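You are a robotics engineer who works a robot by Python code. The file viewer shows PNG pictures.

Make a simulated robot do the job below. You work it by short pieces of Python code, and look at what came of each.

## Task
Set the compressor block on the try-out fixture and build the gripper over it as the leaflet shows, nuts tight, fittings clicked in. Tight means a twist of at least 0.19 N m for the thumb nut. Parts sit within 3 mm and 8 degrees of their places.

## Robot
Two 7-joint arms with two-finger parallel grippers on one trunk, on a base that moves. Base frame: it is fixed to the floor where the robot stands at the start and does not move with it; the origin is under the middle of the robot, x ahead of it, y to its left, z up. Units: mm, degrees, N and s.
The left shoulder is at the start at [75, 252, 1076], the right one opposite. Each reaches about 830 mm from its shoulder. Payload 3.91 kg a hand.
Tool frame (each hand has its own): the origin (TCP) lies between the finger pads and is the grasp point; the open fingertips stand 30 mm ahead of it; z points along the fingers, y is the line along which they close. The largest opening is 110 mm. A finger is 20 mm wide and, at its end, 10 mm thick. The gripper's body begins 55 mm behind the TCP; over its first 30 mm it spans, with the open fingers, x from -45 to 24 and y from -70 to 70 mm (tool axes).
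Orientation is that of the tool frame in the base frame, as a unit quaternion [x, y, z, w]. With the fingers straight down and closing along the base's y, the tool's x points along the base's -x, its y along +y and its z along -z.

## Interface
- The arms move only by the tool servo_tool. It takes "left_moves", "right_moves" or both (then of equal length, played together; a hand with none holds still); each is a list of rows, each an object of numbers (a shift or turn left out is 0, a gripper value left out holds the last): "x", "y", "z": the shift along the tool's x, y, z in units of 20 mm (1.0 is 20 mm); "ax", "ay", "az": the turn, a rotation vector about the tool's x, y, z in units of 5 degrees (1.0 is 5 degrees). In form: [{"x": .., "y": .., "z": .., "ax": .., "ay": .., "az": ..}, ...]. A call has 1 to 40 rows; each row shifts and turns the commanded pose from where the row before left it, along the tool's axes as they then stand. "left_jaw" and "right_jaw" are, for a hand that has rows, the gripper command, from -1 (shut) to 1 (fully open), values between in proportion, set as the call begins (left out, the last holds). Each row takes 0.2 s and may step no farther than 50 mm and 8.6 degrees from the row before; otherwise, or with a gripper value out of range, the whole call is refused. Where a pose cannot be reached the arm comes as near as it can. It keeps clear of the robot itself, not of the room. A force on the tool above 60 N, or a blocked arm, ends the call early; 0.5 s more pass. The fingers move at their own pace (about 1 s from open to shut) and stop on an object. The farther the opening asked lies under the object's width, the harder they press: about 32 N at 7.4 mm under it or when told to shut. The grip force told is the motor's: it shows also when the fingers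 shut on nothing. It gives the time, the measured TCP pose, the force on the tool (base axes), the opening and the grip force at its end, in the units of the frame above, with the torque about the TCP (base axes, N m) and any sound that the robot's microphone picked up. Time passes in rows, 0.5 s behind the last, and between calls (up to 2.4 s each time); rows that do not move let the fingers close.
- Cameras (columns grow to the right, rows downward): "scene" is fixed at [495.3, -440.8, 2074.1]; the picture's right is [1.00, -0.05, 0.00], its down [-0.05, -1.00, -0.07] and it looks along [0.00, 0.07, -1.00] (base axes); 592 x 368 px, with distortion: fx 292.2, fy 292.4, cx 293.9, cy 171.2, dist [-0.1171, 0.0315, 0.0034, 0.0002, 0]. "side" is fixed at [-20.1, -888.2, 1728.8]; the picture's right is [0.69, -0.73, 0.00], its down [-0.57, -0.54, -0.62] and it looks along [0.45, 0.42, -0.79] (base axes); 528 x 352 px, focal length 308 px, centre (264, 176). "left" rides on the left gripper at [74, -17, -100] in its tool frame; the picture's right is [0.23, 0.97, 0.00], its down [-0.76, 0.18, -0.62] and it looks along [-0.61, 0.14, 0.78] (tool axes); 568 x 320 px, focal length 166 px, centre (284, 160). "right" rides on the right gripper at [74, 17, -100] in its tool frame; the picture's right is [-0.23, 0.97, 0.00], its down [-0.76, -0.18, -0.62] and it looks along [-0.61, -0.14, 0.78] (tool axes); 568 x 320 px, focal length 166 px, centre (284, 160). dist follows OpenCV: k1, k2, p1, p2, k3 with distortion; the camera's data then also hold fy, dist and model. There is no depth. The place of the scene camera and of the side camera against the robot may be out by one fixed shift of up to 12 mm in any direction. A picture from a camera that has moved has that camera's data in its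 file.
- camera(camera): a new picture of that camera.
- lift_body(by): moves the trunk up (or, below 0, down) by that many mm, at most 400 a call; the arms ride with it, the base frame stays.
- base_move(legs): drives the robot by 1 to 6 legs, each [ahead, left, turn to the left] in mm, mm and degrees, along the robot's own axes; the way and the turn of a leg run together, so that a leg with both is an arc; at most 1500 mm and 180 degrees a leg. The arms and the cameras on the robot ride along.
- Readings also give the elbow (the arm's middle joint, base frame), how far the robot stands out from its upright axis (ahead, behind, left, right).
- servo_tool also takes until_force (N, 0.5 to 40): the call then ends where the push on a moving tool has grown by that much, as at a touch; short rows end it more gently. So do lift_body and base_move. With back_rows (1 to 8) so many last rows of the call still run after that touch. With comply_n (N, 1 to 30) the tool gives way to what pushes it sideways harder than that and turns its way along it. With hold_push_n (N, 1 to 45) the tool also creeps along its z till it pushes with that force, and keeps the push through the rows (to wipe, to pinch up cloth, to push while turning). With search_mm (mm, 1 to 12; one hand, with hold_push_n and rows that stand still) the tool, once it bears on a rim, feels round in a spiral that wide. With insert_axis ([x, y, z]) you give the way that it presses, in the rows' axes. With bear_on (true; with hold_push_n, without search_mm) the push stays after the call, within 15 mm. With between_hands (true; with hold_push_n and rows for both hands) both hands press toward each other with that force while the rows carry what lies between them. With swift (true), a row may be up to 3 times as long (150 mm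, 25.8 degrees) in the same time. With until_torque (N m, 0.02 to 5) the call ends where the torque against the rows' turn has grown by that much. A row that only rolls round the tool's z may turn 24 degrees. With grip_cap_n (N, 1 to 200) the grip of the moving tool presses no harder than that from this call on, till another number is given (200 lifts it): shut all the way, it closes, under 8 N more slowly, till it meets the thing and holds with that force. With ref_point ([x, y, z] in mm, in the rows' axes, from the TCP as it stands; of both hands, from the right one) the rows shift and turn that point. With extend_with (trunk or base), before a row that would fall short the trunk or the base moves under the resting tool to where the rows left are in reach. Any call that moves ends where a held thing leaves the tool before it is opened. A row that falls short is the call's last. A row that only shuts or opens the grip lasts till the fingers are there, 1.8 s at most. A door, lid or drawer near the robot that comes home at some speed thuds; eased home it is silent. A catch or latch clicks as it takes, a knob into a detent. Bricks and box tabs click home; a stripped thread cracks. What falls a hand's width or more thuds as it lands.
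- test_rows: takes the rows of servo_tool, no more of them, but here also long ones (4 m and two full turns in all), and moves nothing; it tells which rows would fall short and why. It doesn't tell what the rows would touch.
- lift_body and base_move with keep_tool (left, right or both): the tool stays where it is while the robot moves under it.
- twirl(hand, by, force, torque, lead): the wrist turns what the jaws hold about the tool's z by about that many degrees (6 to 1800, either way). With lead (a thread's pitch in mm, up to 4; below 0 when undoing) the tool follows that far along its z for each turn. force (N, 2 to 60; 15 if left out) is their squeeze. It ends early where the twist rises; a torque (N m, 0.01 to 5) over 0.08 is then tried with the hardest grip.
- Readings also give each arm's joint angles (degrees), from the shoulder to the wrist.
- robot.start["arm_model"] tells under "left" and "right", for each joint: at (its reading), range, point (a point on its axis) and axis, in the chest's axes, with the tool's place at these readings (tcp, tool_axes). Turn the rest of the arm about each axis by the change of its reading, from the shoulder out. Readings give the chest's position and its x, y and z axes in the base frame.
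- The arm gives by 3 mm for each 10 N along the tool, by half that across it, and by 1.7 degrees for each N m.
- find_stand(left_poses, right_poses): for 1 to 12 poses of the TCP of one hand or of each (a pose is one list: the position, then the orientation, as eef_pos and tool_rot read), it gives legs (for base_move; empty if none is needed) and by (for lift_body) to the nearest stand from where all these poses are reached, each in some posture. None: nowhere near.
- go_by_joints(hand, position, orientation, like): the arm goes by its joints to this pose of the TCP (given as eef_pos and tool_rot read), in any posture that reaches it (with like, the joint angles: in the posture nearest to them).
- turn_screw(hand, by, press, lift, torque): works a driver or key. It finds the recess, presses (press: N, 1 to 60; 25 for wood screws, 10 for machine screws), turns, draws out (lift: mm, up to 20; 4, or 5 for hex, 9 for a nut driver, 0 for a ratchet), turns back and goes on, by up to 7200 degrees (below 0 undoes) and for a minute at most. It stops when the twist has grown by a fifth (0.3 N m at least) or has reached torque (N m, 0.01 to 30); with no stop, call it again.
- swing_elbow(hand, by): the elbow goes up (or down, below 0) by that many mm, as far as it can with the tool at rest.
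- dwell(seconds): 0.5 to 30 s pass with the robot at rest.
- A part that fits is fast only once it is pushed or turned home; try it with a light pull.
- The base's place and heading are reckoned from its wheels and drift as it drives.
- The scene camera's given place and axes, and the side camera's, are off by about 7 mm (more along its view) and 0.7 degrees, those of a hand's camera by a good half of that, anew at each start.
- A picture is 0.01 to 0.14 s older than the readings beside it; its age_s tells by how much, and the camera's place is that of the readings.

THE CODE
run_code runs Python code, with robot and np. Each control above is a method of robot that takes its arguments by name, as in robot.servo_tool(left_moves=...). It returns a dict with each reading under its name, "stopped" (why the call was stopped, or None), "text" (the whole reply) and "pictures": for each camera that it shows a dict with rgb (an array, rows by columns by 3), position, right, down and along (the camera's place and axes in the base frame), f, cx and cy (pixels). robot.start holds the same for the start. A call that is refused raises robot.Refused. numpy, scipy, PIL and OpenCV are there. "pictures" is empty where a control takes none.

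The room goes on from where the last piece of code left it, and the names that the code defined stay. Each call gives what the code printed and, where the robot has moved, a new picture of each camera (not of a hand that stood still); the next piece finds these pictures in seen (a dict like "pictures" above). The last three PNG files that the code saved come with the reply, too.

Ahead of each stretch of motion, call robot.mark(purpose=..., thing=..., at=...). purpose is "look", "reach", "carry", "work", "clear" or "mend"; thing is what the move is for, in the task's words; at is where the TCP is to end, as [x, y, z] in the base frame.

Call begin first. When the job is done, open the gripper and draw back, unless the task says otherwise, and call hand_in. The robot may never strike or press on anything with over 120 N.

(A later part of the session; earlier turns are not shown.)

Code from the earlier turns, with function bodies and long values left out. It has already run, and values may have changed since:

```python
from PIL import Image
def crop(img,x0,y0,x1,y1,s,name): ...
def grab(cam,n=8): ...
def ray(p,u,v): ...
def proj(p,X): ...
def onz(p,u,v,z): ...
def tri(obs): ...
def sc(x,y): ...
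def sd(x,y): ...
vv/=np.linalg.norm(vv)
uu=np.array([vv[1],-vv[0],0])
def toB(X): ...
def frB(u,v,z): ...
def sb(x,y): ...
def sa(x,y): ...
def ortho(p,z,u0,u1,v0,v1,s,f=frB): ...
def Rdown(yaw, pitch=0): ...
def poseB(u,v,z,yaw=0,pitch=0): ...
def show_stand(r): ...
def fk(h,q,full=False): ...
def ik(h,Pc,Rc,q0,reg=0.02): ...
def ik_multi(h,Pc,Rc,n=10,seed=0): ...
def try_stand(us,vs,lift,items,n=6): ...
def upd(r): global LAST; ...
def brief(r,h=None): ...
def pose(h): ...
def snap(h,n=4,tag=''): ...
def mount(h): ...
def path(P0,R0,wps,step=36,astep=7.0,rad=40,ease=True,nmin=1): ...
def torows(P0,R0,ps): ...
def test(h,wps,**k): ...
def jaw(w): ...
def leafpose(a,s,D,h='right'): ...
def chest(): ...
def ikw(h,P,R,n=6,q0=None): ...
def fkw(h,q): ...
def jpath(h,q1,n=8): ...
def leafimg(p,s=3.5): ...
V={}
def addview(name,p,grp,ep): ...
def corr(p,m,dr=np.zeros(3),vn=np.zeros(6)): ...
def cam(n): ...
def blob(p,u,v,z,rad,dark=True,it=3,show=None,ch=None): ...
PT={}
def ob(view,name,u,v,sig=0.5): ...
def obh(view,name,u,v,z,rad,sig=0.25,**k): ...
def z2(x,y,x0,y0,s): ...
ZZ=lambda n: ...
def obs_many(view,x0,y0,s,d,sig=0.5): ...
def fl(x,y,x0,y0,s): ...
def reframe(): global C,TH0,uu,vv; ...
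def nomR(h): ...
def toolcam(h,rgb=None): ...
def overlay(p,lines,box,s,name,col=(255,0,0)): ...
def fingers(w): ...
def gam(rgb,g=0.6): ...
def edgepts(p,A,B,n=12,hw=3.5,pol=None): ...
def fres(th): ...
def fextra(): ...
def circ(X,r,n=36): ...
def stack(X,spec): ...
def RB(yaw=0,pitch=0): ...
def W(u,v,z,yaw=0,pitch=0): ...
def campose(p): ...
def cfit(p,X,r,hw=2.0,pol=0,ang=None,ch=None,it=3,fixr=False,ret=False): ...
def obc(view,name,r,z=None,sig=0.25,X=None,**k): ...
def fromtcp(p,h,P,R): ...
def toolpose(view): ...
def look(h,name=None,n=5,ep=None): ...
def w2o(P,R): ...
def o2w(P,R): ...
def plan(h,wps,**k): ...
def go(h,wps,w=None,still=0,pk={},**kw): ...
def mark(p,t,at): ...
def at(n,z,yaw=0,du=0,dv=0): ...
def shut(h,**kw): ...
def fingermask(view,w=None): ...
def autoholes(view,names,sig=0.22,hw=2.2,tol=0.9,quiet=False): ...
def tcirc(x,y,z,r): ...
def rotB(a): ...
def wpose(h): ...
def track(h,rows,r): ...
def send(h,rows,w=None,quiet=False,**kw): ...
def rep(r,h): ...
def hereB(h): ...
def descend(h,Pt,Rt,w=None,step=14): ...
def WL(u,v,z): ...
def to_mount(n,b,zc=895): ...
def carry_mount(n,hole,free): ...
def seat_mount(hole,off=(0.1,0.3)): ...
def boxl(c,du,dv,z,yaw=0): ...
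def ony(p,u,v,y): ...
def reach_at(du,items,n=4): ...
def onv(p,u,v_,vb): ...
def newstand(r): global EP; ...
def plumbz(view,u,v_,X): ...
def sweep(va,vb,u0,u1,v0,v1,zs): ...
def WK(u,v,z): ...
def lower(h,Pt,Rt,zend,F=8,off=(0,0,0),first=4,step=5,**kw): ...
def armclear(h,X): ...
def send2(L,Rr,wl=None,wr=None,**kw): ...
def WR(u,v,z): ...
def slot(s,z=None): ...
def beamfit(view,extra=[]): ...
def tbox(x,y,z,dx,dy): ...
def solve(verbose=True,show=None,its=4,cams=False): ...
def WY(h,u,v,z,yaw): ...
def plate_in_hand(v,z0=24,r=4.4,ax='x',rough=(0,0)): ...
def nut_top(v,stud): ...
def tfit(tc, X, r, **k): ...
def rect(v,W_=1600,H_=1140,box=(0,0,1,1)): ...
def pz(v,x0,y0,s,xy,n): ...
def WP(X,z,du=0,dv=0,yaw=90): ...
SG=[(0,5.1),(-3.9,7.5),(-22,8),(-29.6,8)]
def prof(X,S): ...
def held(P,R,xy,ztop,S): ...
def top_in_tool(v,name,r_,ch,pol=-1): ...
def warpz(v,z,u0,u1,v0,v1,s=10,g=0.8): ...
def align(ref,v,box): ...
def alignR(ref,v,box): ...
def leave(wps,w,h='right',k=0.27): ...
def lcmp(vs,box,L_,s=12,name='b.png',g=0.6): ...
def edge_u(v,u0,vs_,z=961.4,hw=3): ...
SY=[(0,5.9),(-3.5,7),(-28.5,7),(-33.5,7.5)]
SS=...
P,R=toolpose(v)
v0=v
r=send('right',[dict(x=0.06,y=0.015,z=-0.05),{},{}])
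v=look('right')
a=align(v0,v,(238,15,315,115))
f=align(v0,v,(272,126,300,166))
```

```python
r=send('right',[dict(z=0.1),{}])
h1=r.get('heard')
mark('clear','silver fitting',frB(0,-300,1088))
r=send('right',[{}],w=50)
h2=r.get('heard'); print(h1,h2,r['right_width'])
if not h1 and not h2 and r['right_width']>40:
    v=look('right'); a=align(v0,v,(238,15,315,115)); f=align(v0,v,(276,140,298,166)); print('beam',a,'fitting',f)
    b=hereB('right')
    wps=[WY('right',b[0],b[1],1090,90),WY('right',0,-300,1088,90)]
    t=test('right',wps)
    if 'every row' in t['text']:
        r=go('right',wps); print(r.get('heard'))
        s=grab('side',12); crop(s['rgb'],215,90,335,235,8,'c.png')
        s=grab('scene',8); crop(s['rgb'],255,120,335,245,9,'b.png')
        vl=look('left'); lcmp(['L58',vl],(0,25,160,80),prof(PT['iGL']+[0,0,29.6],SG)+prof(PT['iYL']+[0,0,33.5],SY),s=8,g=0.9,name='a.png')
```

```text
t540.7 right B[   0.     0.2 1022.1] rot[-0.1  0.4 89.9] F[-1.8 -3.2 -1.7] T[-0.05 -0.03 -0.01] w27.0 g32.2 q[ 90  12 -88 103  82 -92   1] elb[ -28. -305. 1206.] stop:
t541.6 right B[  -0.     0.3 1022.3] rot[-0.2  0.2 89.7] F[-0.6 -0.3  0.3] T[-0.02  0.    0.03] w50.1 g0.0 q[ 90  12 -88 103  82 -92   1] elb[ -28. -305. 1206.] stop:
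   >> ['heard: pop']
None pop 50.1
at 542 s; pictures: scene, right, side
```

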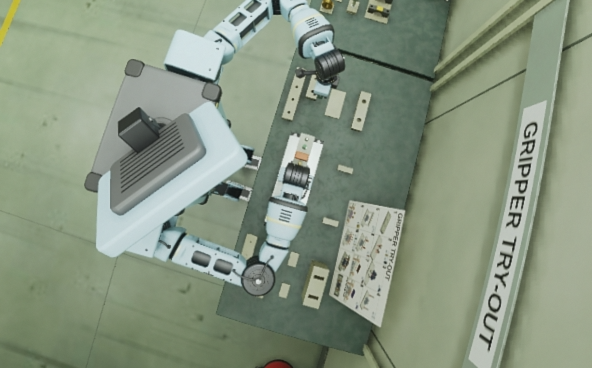

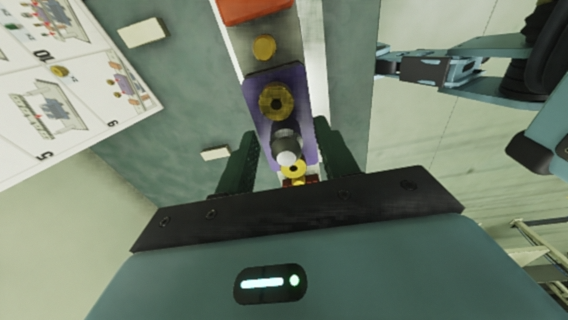

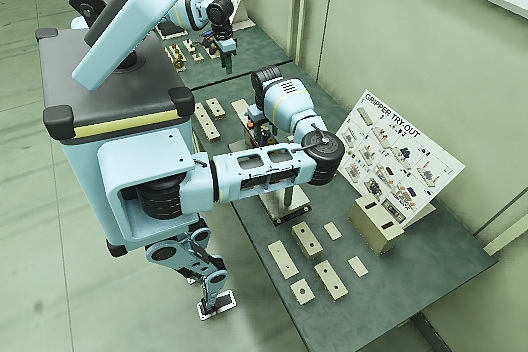

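```python
v=look('right',n=8); print(v,list(V)[-6:])
vp='R55'
for nm,bx in [('nutR',(258,82,296,118)),('yellowR',(245,28,285,66)),('cover',(238,15,315,115)),('silver top',(274,146,300,166)),('silver shoulder',(276,124,296,142)),('nutL',(284,162,302,178))]:
    print(nm,[np.round(align(a_,v,bx)[0],2) for a_ in ['R52',vp]], 'R51',np.round(align('R51',v,bx)[0],2))
ims=[overlay(dict(cam(v_),rgb=gam(cam(v_)['rgb'],0.6)),[],(255,75,315,185),12,None) for v_ in [vp,v]]
Image.fromarray(np.hstack(ims)).save('a.png')
s=grab('side',12); crop(s['rgb'],235,100,315,200,10,'c.png')
```

```text
R56 ['R51', 'R52', 'R53', 'R54', 'R55', 'R56']
nutR [array([ 0.17, -0.29], dtype=float32), array([ 0.25, -0.34], dtype=float32)] R51 [-1.29 -1.3 ]
yellowR [array([-0.68, -0.49], dtype=float32), array([-0.51, -0.51], dtype=float32)] R51 [-1.59 -1.88]
cover [array([ 0.23, -0.4 ], dtype=float32), array([ 0.28, -0.44], dtype=float32)] R51 [-1.01 -1.53]
silver top [array([ 0.22, -0.57], dtype=float32), array([ 0.2 , -0.53], dtype=float32)] R51 [-1.56 -0.88]
silver shoulder [array([ 0.18, -0.63], dtype=float32), array([ 0.02, -0.65], dtype=float32)] R51 [-1.77 -1.08]
nutL [array([ 0.14, -0.41], dtype=float32), array([ 0.2 , -0.47], dtype=float32)] R51 [-1.15 -0.52]
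at 542 s; pictures: a.png, c.png
```

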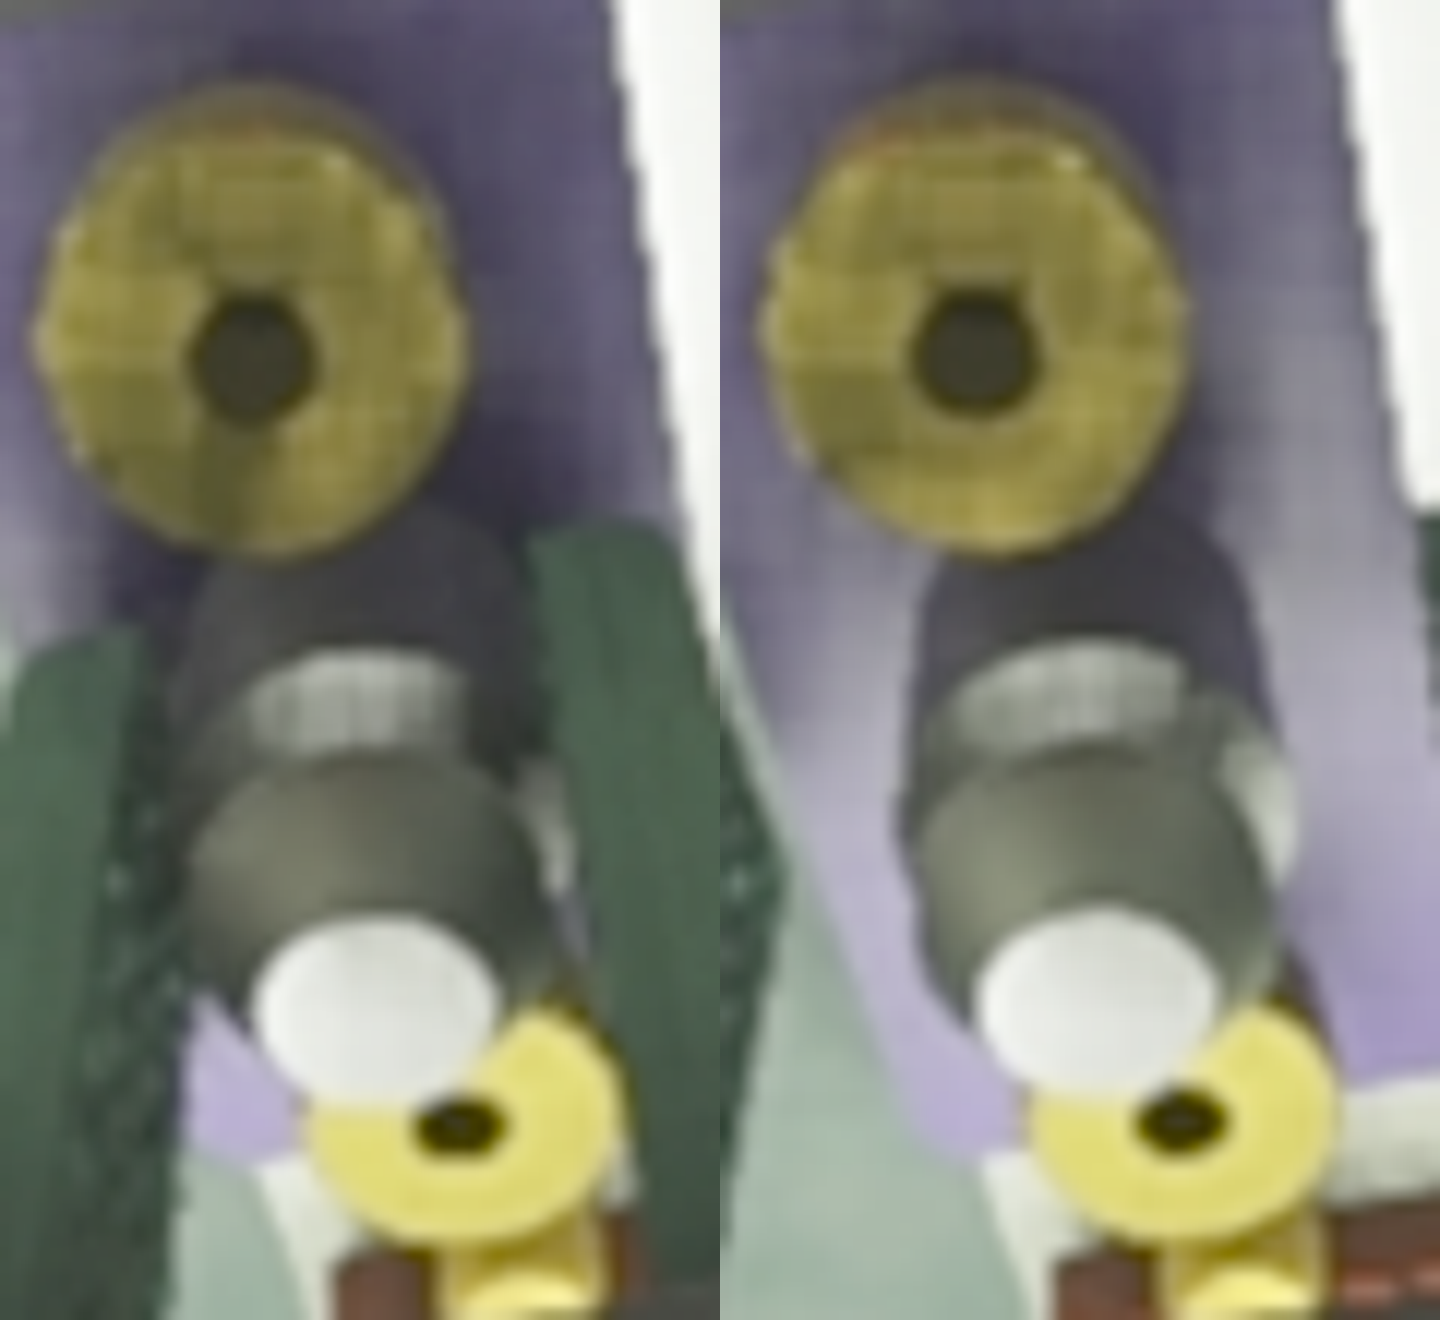

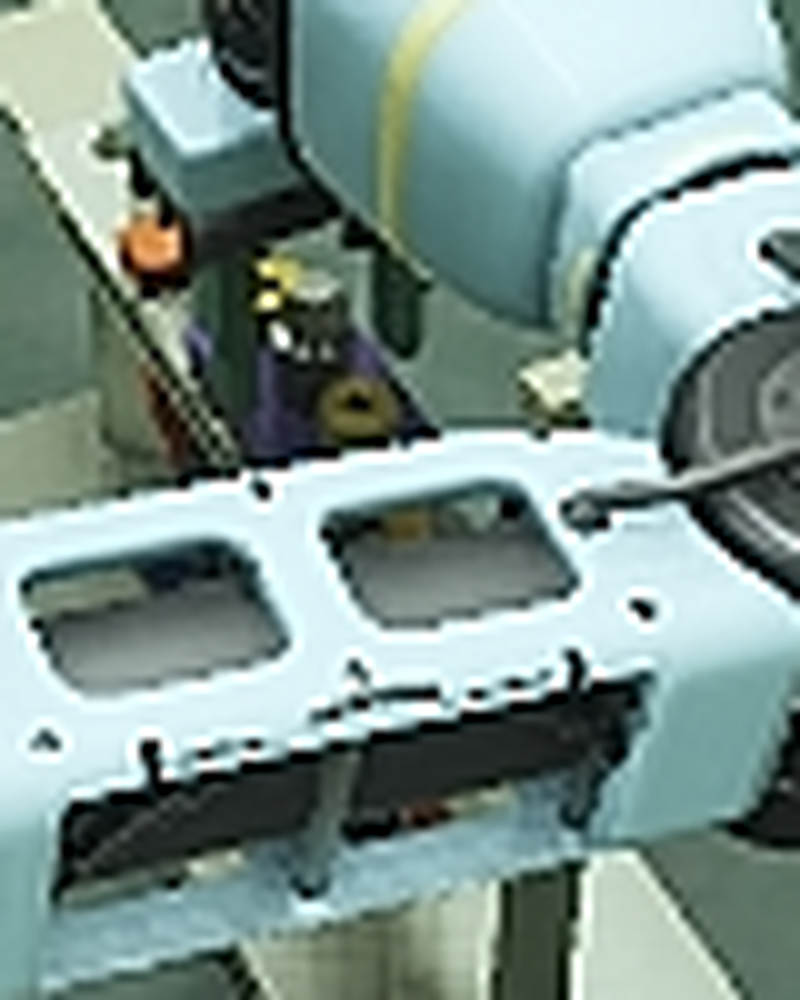

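```python
obc('R56','nR',4.05,pol=1,hw=3); obc('R56','nL',4.05,pol=1,hw=3,sig=0.4); solve(show=['CH']); print(hereB('right'))
mark('mend','silver fitting',np.r_[PT['CH'][:2],1058])
r=go('right',[WP(PT['CH'],1067)])
P0,R0=wpose('right'); G=PT['CH']
ps=[(P0,R0),(P0,R0)]+[WP(G,1064)]+[WP(G,z) for z in np.arange(1061.5,1038,-2.5)]
r=send('right',torows(P0,R0,ps),w=0,until_force=25)
print(r['stopped'],r.get('heard'))
v=look('right'); crop(gam(cam(v)['rgb'],0.6),245,40,325,180,9,'a.png')
```

```text
R56 nR shift [-0.65  0.37] r 4.13 e 0.08
R56 nL shift [-0.54  0.45] r 3.75 e 0.04
drift [-0.67 -1.95 -0.2 ] chi2 407.8 dof 876 last view R56 [ 0.42 -0.44 -0.07 -0.01 -0.01 -0.  ]
CH [ -0.3   1.5 983.2] [0.3 0.3 0.7]
[  -0.48671453    0.08015982 1023.73716431]
t542.7 right B[  -0.     3.1 1067.9] rot[ 0.3  0.  89.9] F[-0.6 -0.1 -0.3] T[-0.01 -0.03 -0.01] w50.1 g0.0 q[ 93  12 -85 103  86 -95   1] elb[ -24. -301. 1232.] stop:
t545.5 right B[   1.8   -1.2 1060.1] rot[ 0.1  0.1 89.9] F[ 0.6  0.5 -0.1] T[-0.02  0.   -0.01] w0.0 g22.1 q[ 93  12 -85 103  86 -95   1] elb[ -21. -304. 1225.] stop:stopped in row 10 (right hand): the force on the tool changed by as much as was asked; the
stopped in row 10 (right hand): the force on the tool changed by as much as was asked; the commanded pose now lies on the row's line, as far along as the tool got None
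at 546 s; pictures: scene, right, side, a.png
```

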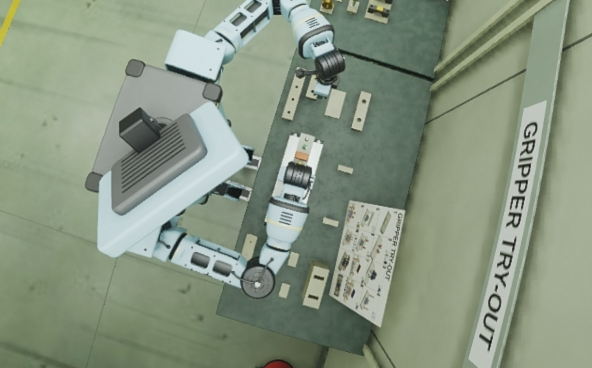

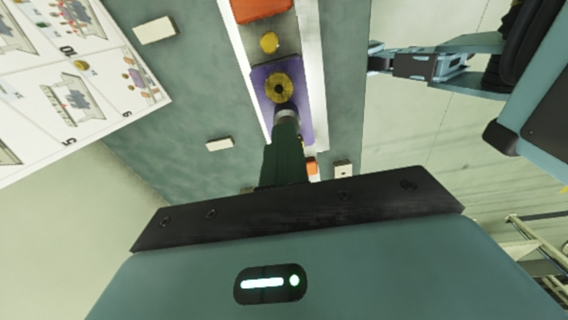

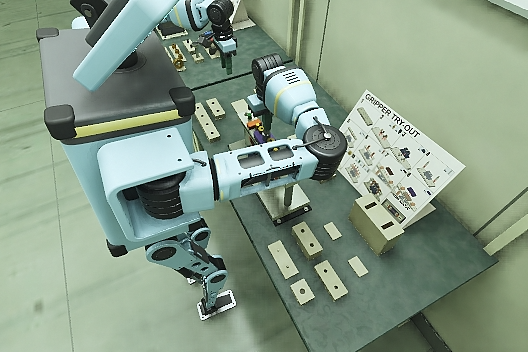

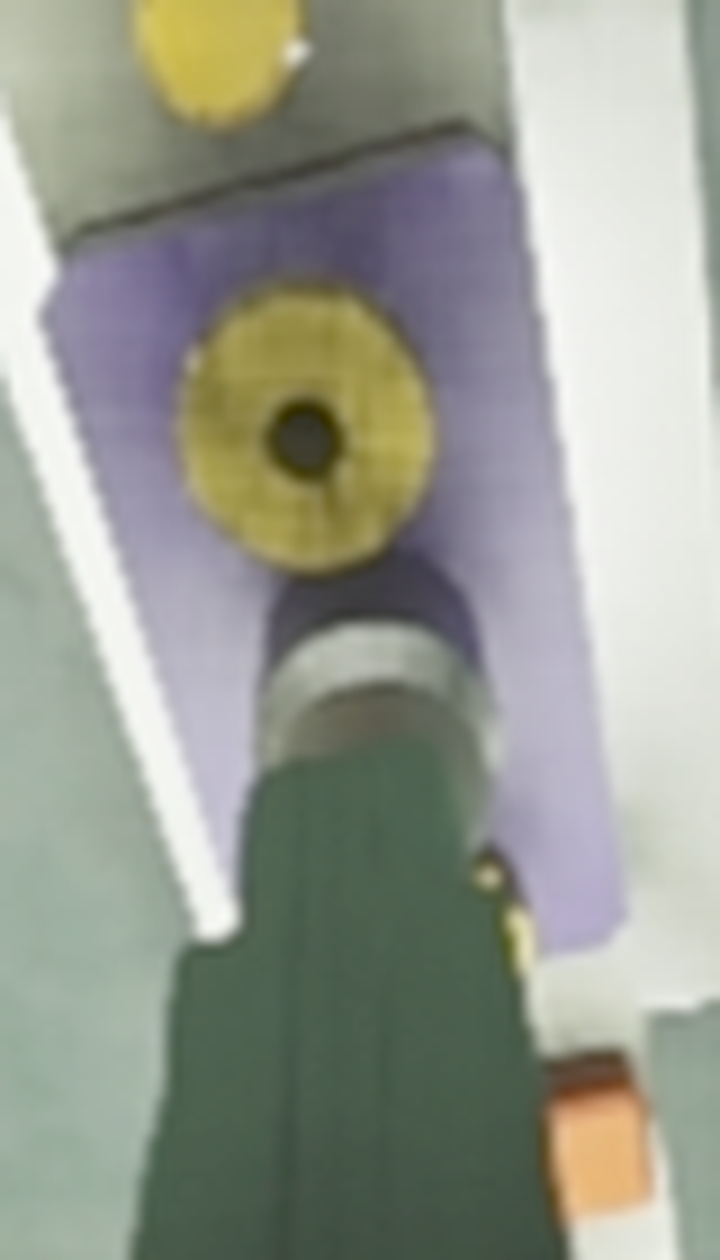

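```python
obc('R57','nR',4.05,pol=1,hw=3); obc('R57','yR',7.0,pol=-1,hw=2.5,ch=[0.5,0.5,-1],sig=0.5); solve(show=['CH']); print(hereB('right'))
obc('R41','iYL',7.0,z=994.8,pol=-1,hw=2.5,ch=[0.5,0.5,-1],sig=0.5) if False else None
def shoulder(v,C,z0,r0=13.6):
    p=cam(v); X,r_,e=cfit(p,np.r_[C[:2],z0],r0,pol=-1,hw=2.0,ang=np.arange(225,316,5),fixr=True)
    # near edge point towards -v
    E=X-r0*vv; px=proj(p,E)[0]; return plumbz(v,*px,C-r0*vv)[0],e
for v_,C,z0,zb in [('R46',PT['silver'],825.7,800.2),('R48',PT['CH'],1009,983.15),('R51',PT['CH'],1009,983.15),('R55',PT['CH'],1009,983.15),('R56',PT['CH'],1009,983.15),('R57',PT['CH'],1009,983.15)]:
    z,e=shoulder(v_,C,z0); print(v_,'shoulder over base',round(z-zb,2),round(e,2))
for v_,C,z0,zb in [('R46',PT['silver'],844.7,800.2),('R48',PT['CH'],1028,983.15),('R51',PT['CH'],1028,983.15),('R56',PT['CH'],1028,983.15)]:
    p=cam(v_); X,r_,e=cfit(p,np.r_[C[:2],z0],7.3,pol=-1,hw=2,ang=np.arange(160,340,8)); print(v_,'top over base',np.round(plumbz(v_,*proj(p,X)[0],C)[0]-zb,2),round(r_,2))
ims=[overlay(dict(cam(v_),rgb=gam(cam(v_)['rgb'],0.6)),prof(C+[0,0,dz],SS),bx,12,None) for v_,C,dz,bx in [('R46',PT['silver'],0,(262,105,308,175)),('R56',PT['CH'],44.5,(262,105,308,175)),('R57',PT['CH'],44.5,(262,85,308,155))]]
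Image.fromarray(np.hstack(ims)).save('a.png')
```

```text
R57 nR shift [0.17 0.22] r 3.99 e 0.06
R57 yR shift [0.08 0.26] r 7.1 e 0.23
drift [-0.67 -1.95 -0.2 ] chi2 408.0 dof 880 last view R57 [-0.17 -0.13 -0.02 -0.01  0.01  0.  ]
CH [ -0.3   1.5 983.2] [0.3 0.3 0.7]
[   1.09480747    0.54322223 1060.18919758]
R46 shoulder over base 23.74 0.11
R48 shoulder over base 24.62 0.09
R51 shoulder over base 23.9 0.08
R55 shoulder over base 24.96 0.07
R56 shoulder over base 23.87 0.06
R57 shoulder over base 22.75 0.08
R46 top over base 44.81 7.27
R48 top over base 45.99 7.46
R51 top over base 45.2 7.24
R56 top over base 45.35 7.3
at 546 s; pictures: a.png
```

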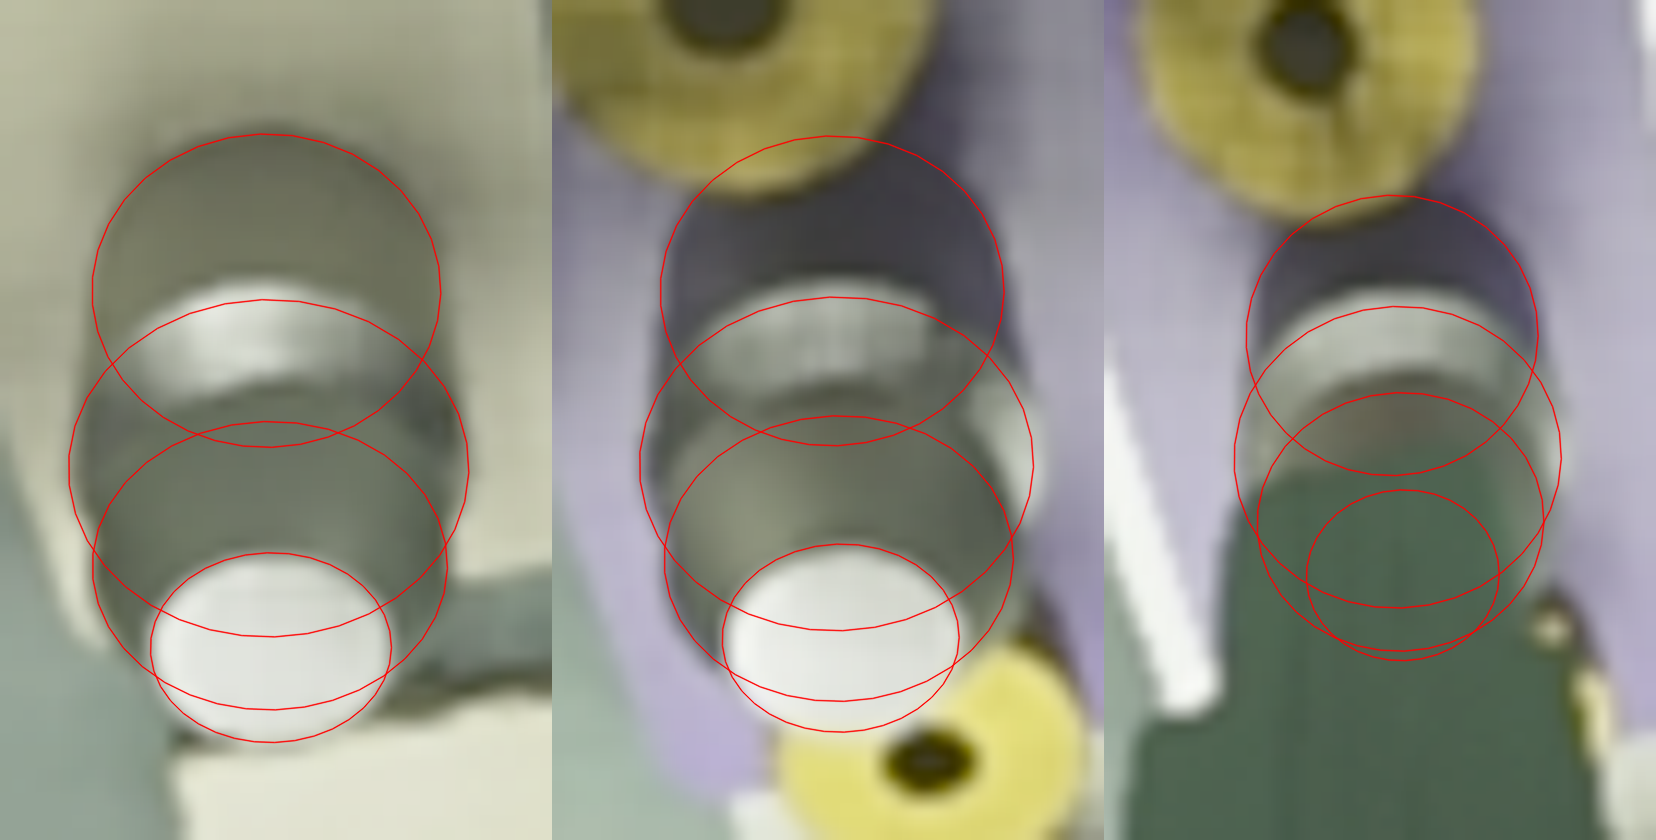

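```python
def warpc(v,z,cu,cv,hw=16,s=9,g=0.7): return warpz(v,z,cu-hw,cu+hw,cv-hw,cv+hw,s,g)
vs=['R48','R49','R51','R52','R55','R56','R57']
rows=[np.hstack([warpc(v_,993,-1,-65,12,9) for v_ in vs]),np.hstack([warpc(v_,1003.9,-1,-31,15,7.2) for v_ in vs]),np.hstack([warpc(v_,1007,-0.3,1.5,18,6) for v_ in vs])]
w_=min(x.shape[1] for x in rows); Image.fromarray(np.vstack([x[:,:w_] for x in rows])).save('a.png')
vl=look('left'); lcmp(['L58',vl],(0,25,160,80),[],s=8,g=0.9,name='b.png')
s=grab('side',12); crop(s['rgb'],235,100,315,200,10,'c.png')
```

```text
at 546 s; pictures: a.png, b.png, c.png
```

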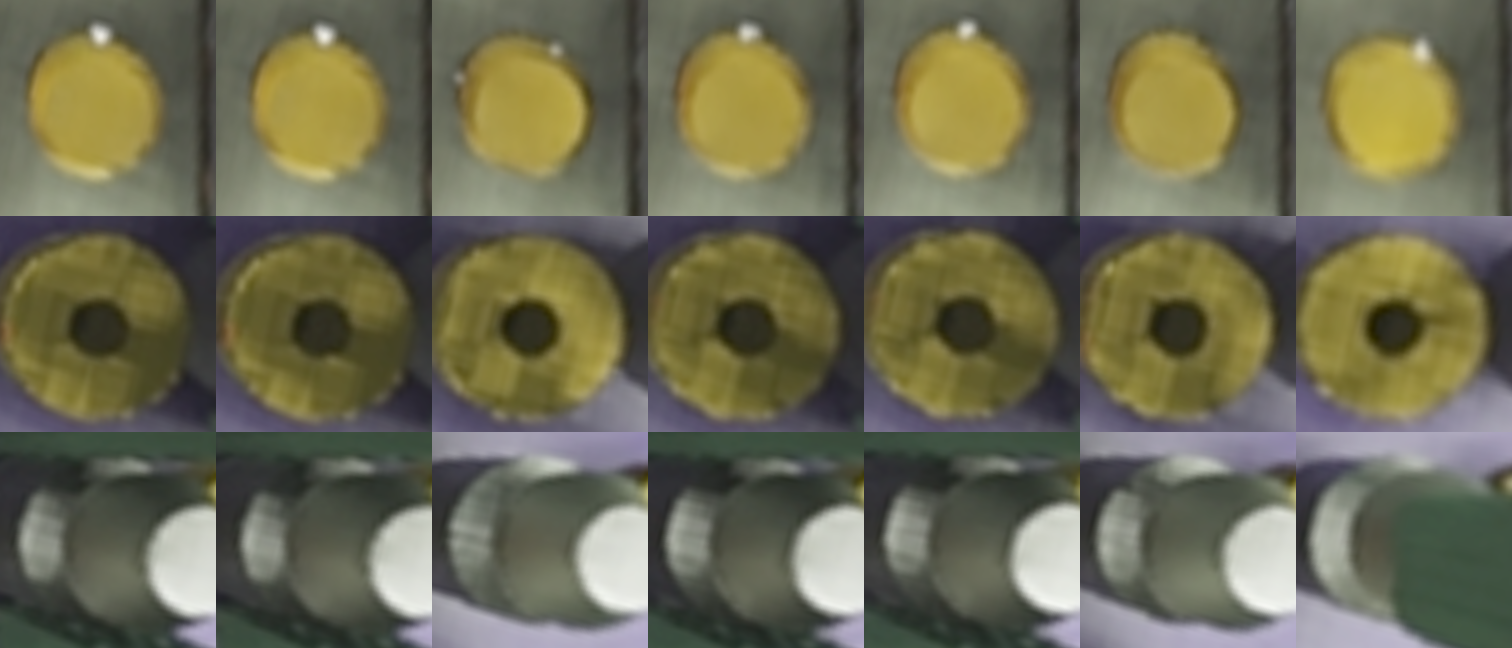

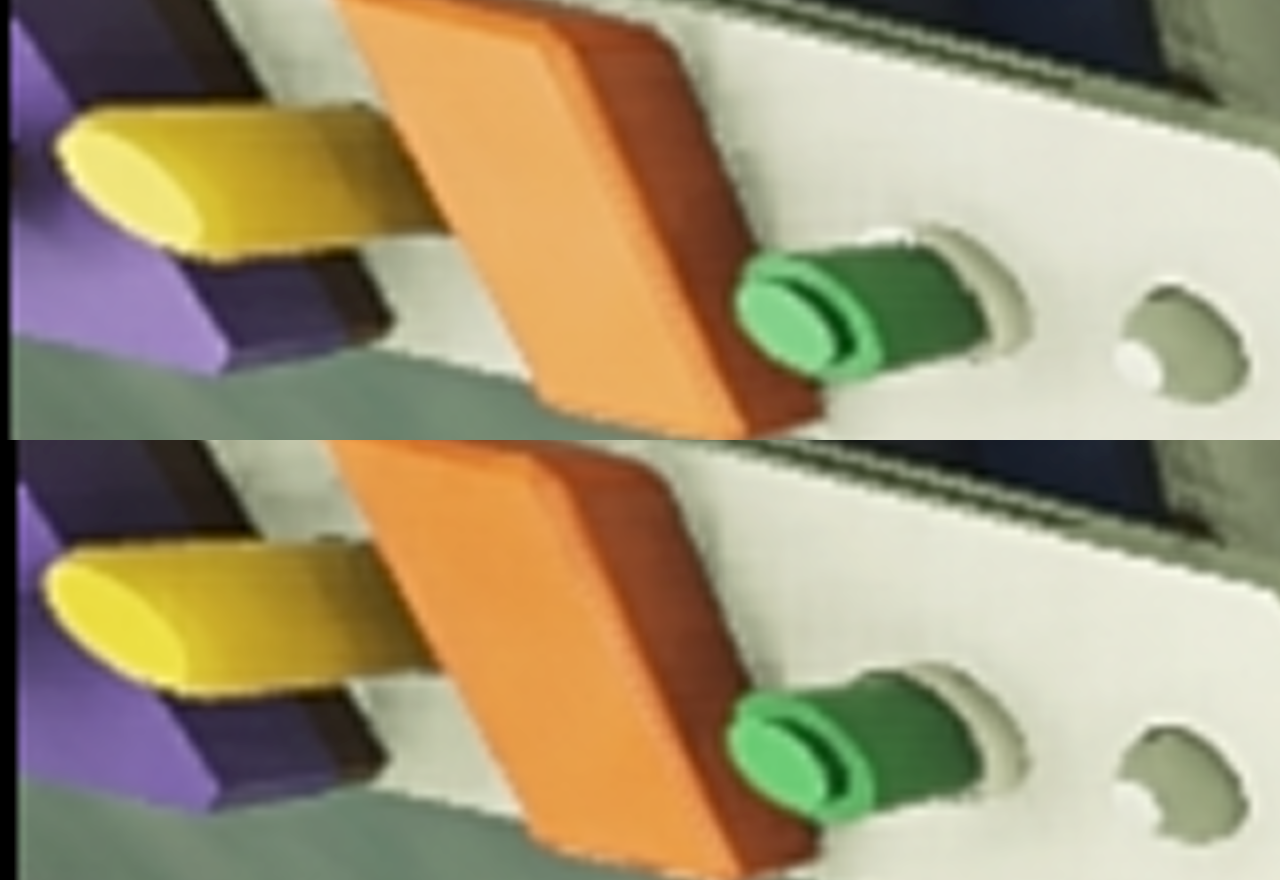

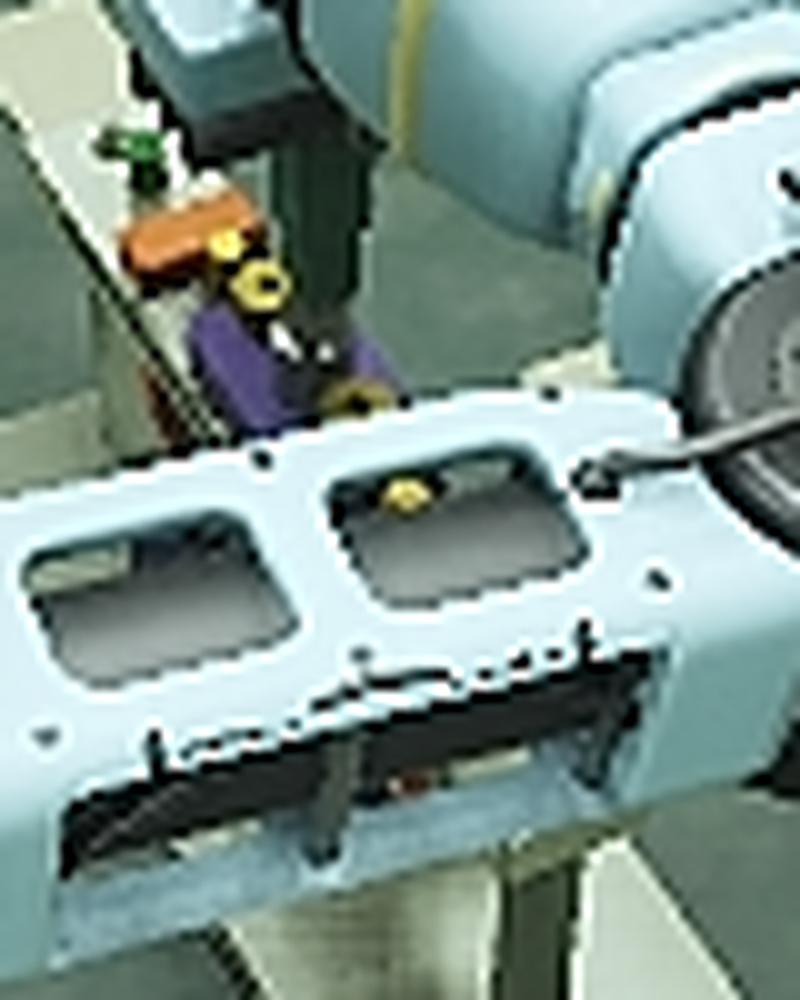

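```python
r=send('right',[{}]*7,hold_push_n=40)
print(r['stopped'],r.get('heard'))
v=look('right'); obc(v,'nR',4.05,pol=1,hw=3); obc(v,'yR',7.0,pol=-1,hw=2.5,ch=[0.5,0.5,-1],sig=0.5); solve(show=['CH']); print(v,hereB('right'),shoulder(v,PT['CH'],1007)[0]-983.15)
for nm,bx in [('nutR',(262,70,296,106)),('cover',(245,25,315,110)),('silver shoulder',(276,104,298,118))]:
    print(nm,np.round(align('R57',v,bx)[0],2))
ims=[overlay(dict(cam(v_),rgb=gam(cam(v_)['rgb'],0.6)),[],(255,65,315,145),12,None) for v_ in ['R57',v]]
Image.fromarray(np.hstack(ims)).save('a.png')
```

```text
t547.1 right B[   2.1   -2.7 1060. ] rot[ 0.2 -0.5 89.8] F[-1.5 -4.7 39.3] T[-0.2   0.08  0.  ] w0.0 g22.2 q[ 92  12 -85 103  85 -95   1] elb[ -23. -306. 1227.] stop:
   >> ['heard: snap']
None snap
R58 nR shift [ 0.85 -0.36] r 3.95 e 0.07
R58 yR shift [ 0.7 -0.4] r 7.09 e 0.21
drift [-0.67 -1.95 -0.2 ] chi2 409.4 dof 884 last view R58 [-0.52  0.49 -0.02  0.02  0.02  0.01]
CH [  0.   -0.  983.2] [0.3 0.3 0.7]
R58 [   0.71891031   -1.23066713 1059.94024434] 22.69056145547995
nutR [-0.41  0.18]
cover [0.02 0.02]
silver shoulder [-0.11  0.25]
at 547 s; pictures: scene, side, a.png
```

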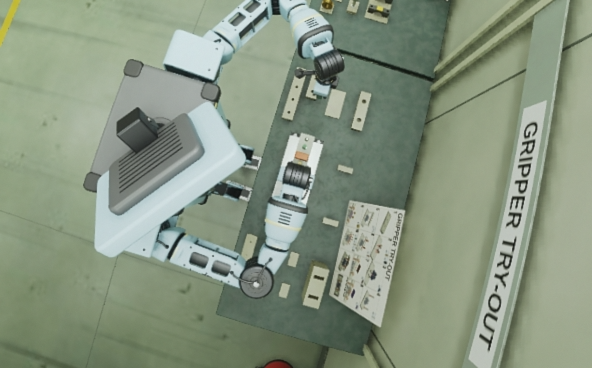

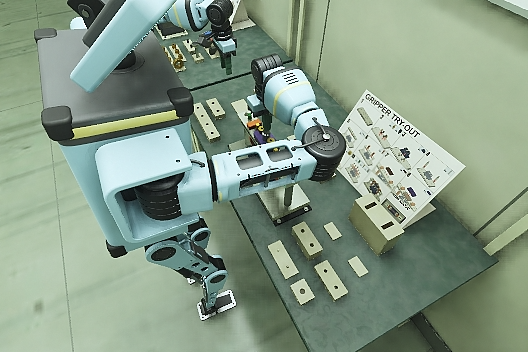

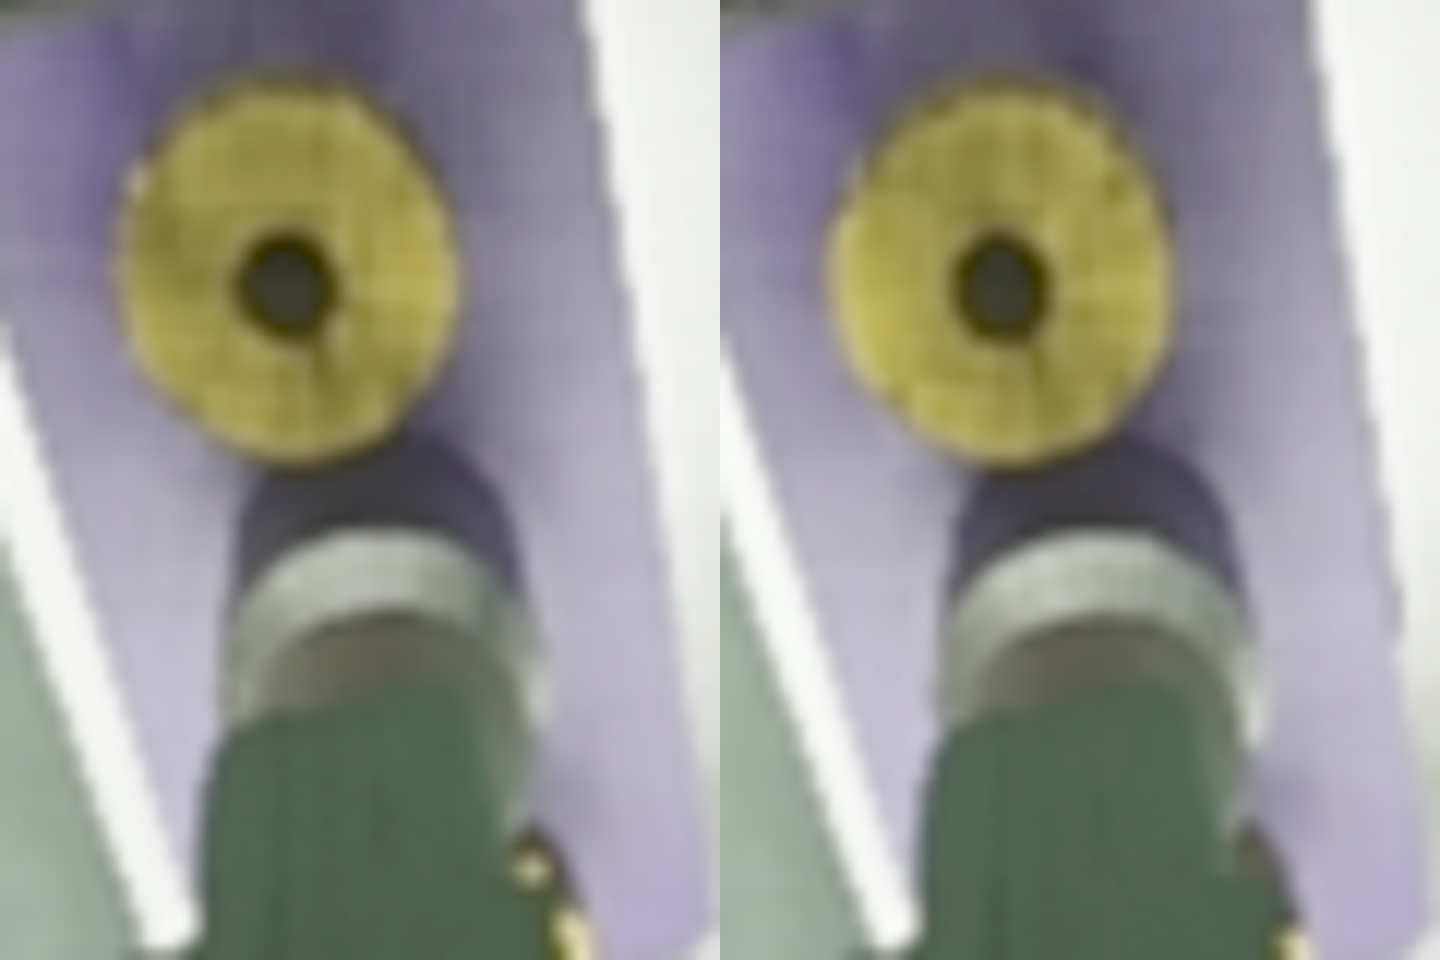

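```python
C=np.array(C,float).copy(); C=C-(-0.27*uu+1.5*vv); C[2]=0 if abs(toB(PT['CH'])[2]-PT['CH'][2])>1 else C[2]
print(toB(PT['CH']),toB(PT['iGL']))
mark('clear','silver fitting',np.r_[PT['CH'][:2],1072])
r=send('right',[dict(z=-0.25),dict(z=-0.35),dict(z=-0.4),dict(z=-0.4),{},{}])
print(r.get('heard'))
v=look('right'); crop(gam(cam(v)['rgb'],0.6),245,40,325,180,9,'a.png')
```

```text
[ -0.24711511   1.4964696  983.1737444 ] [ -0.80493247 134.72284294 961.47217594]
t549.0 right B[   1.2    0.7 1070.7] rot[ 0.2  0.2 90. ] F[0.2 0.5 0.2] T[-0.02  0.03 -0.01] w0.0 g22.1 q[ 93  12 -84 103  86 -96   1] elb[ -22. -307. 1231.] stop:
   >> ['heard: pop']
pop
at 549 s; pictures: scene, right, side, a.png
```

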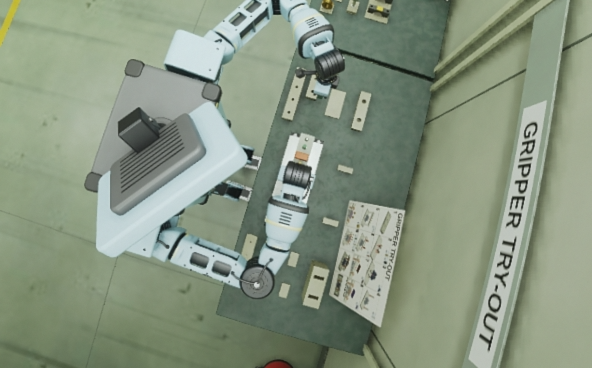

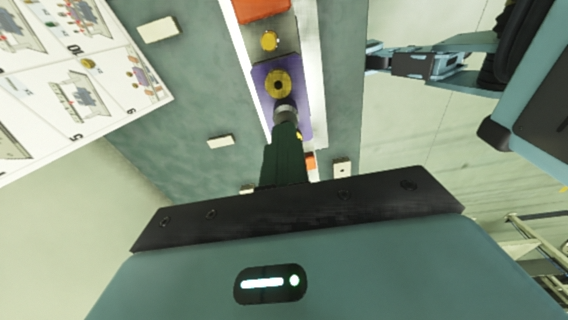

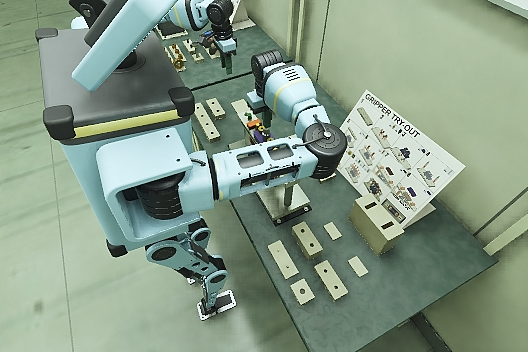

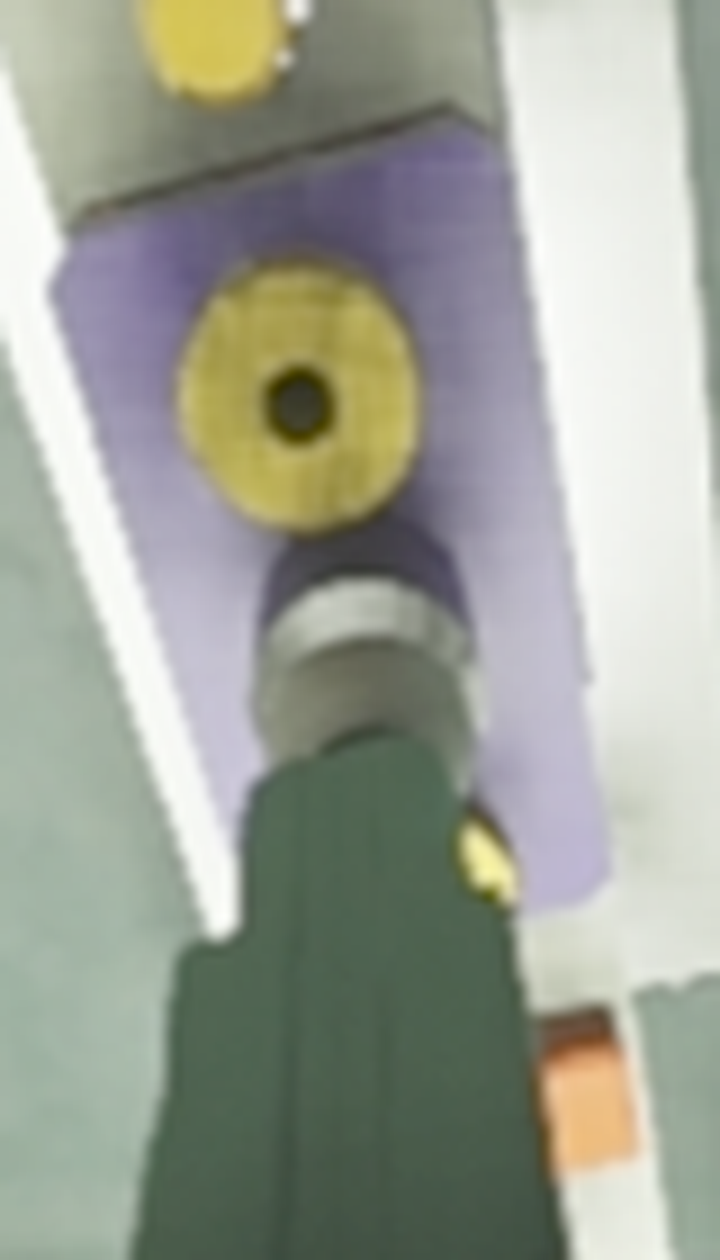

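```python
ims=[]
for v_ in ['R28','R33','R46','R50','R12','R1']:
    ims.append(warpz(v_,800.2,-145,-75,-484,-414,7,0.7))
Image.fromarray(np.vstack([np.hstack(ims[:3]),np.hstack(ims[3:])])).save('a.png')
ims=[]
for v_ in ['R25','R26','R38','R39']:
    p=cam(v_); c=proj(p,PT['CH'])[0].round().astype(int); bx=(c[0]-22,c[1]-22,c[0]+22,c[1]+22)
    ims.append(overlay(dict(p,rgb=gam(p['rgb'],0.55)),[circ(PT['CH'],8),circ(PT['CH']-[0,0,18.5],8)],bx,16,None))
Image.fromarray(np.vstack([np.hstack(ims[:2]),np.hstack(ims[2:])])).save('b.png')
print(toB(toolpose('R41')[0]))
```

```text
[   0.46947333  135.7880129  1022.11900628]
at 549 s; pictures: a.png, b.png
```

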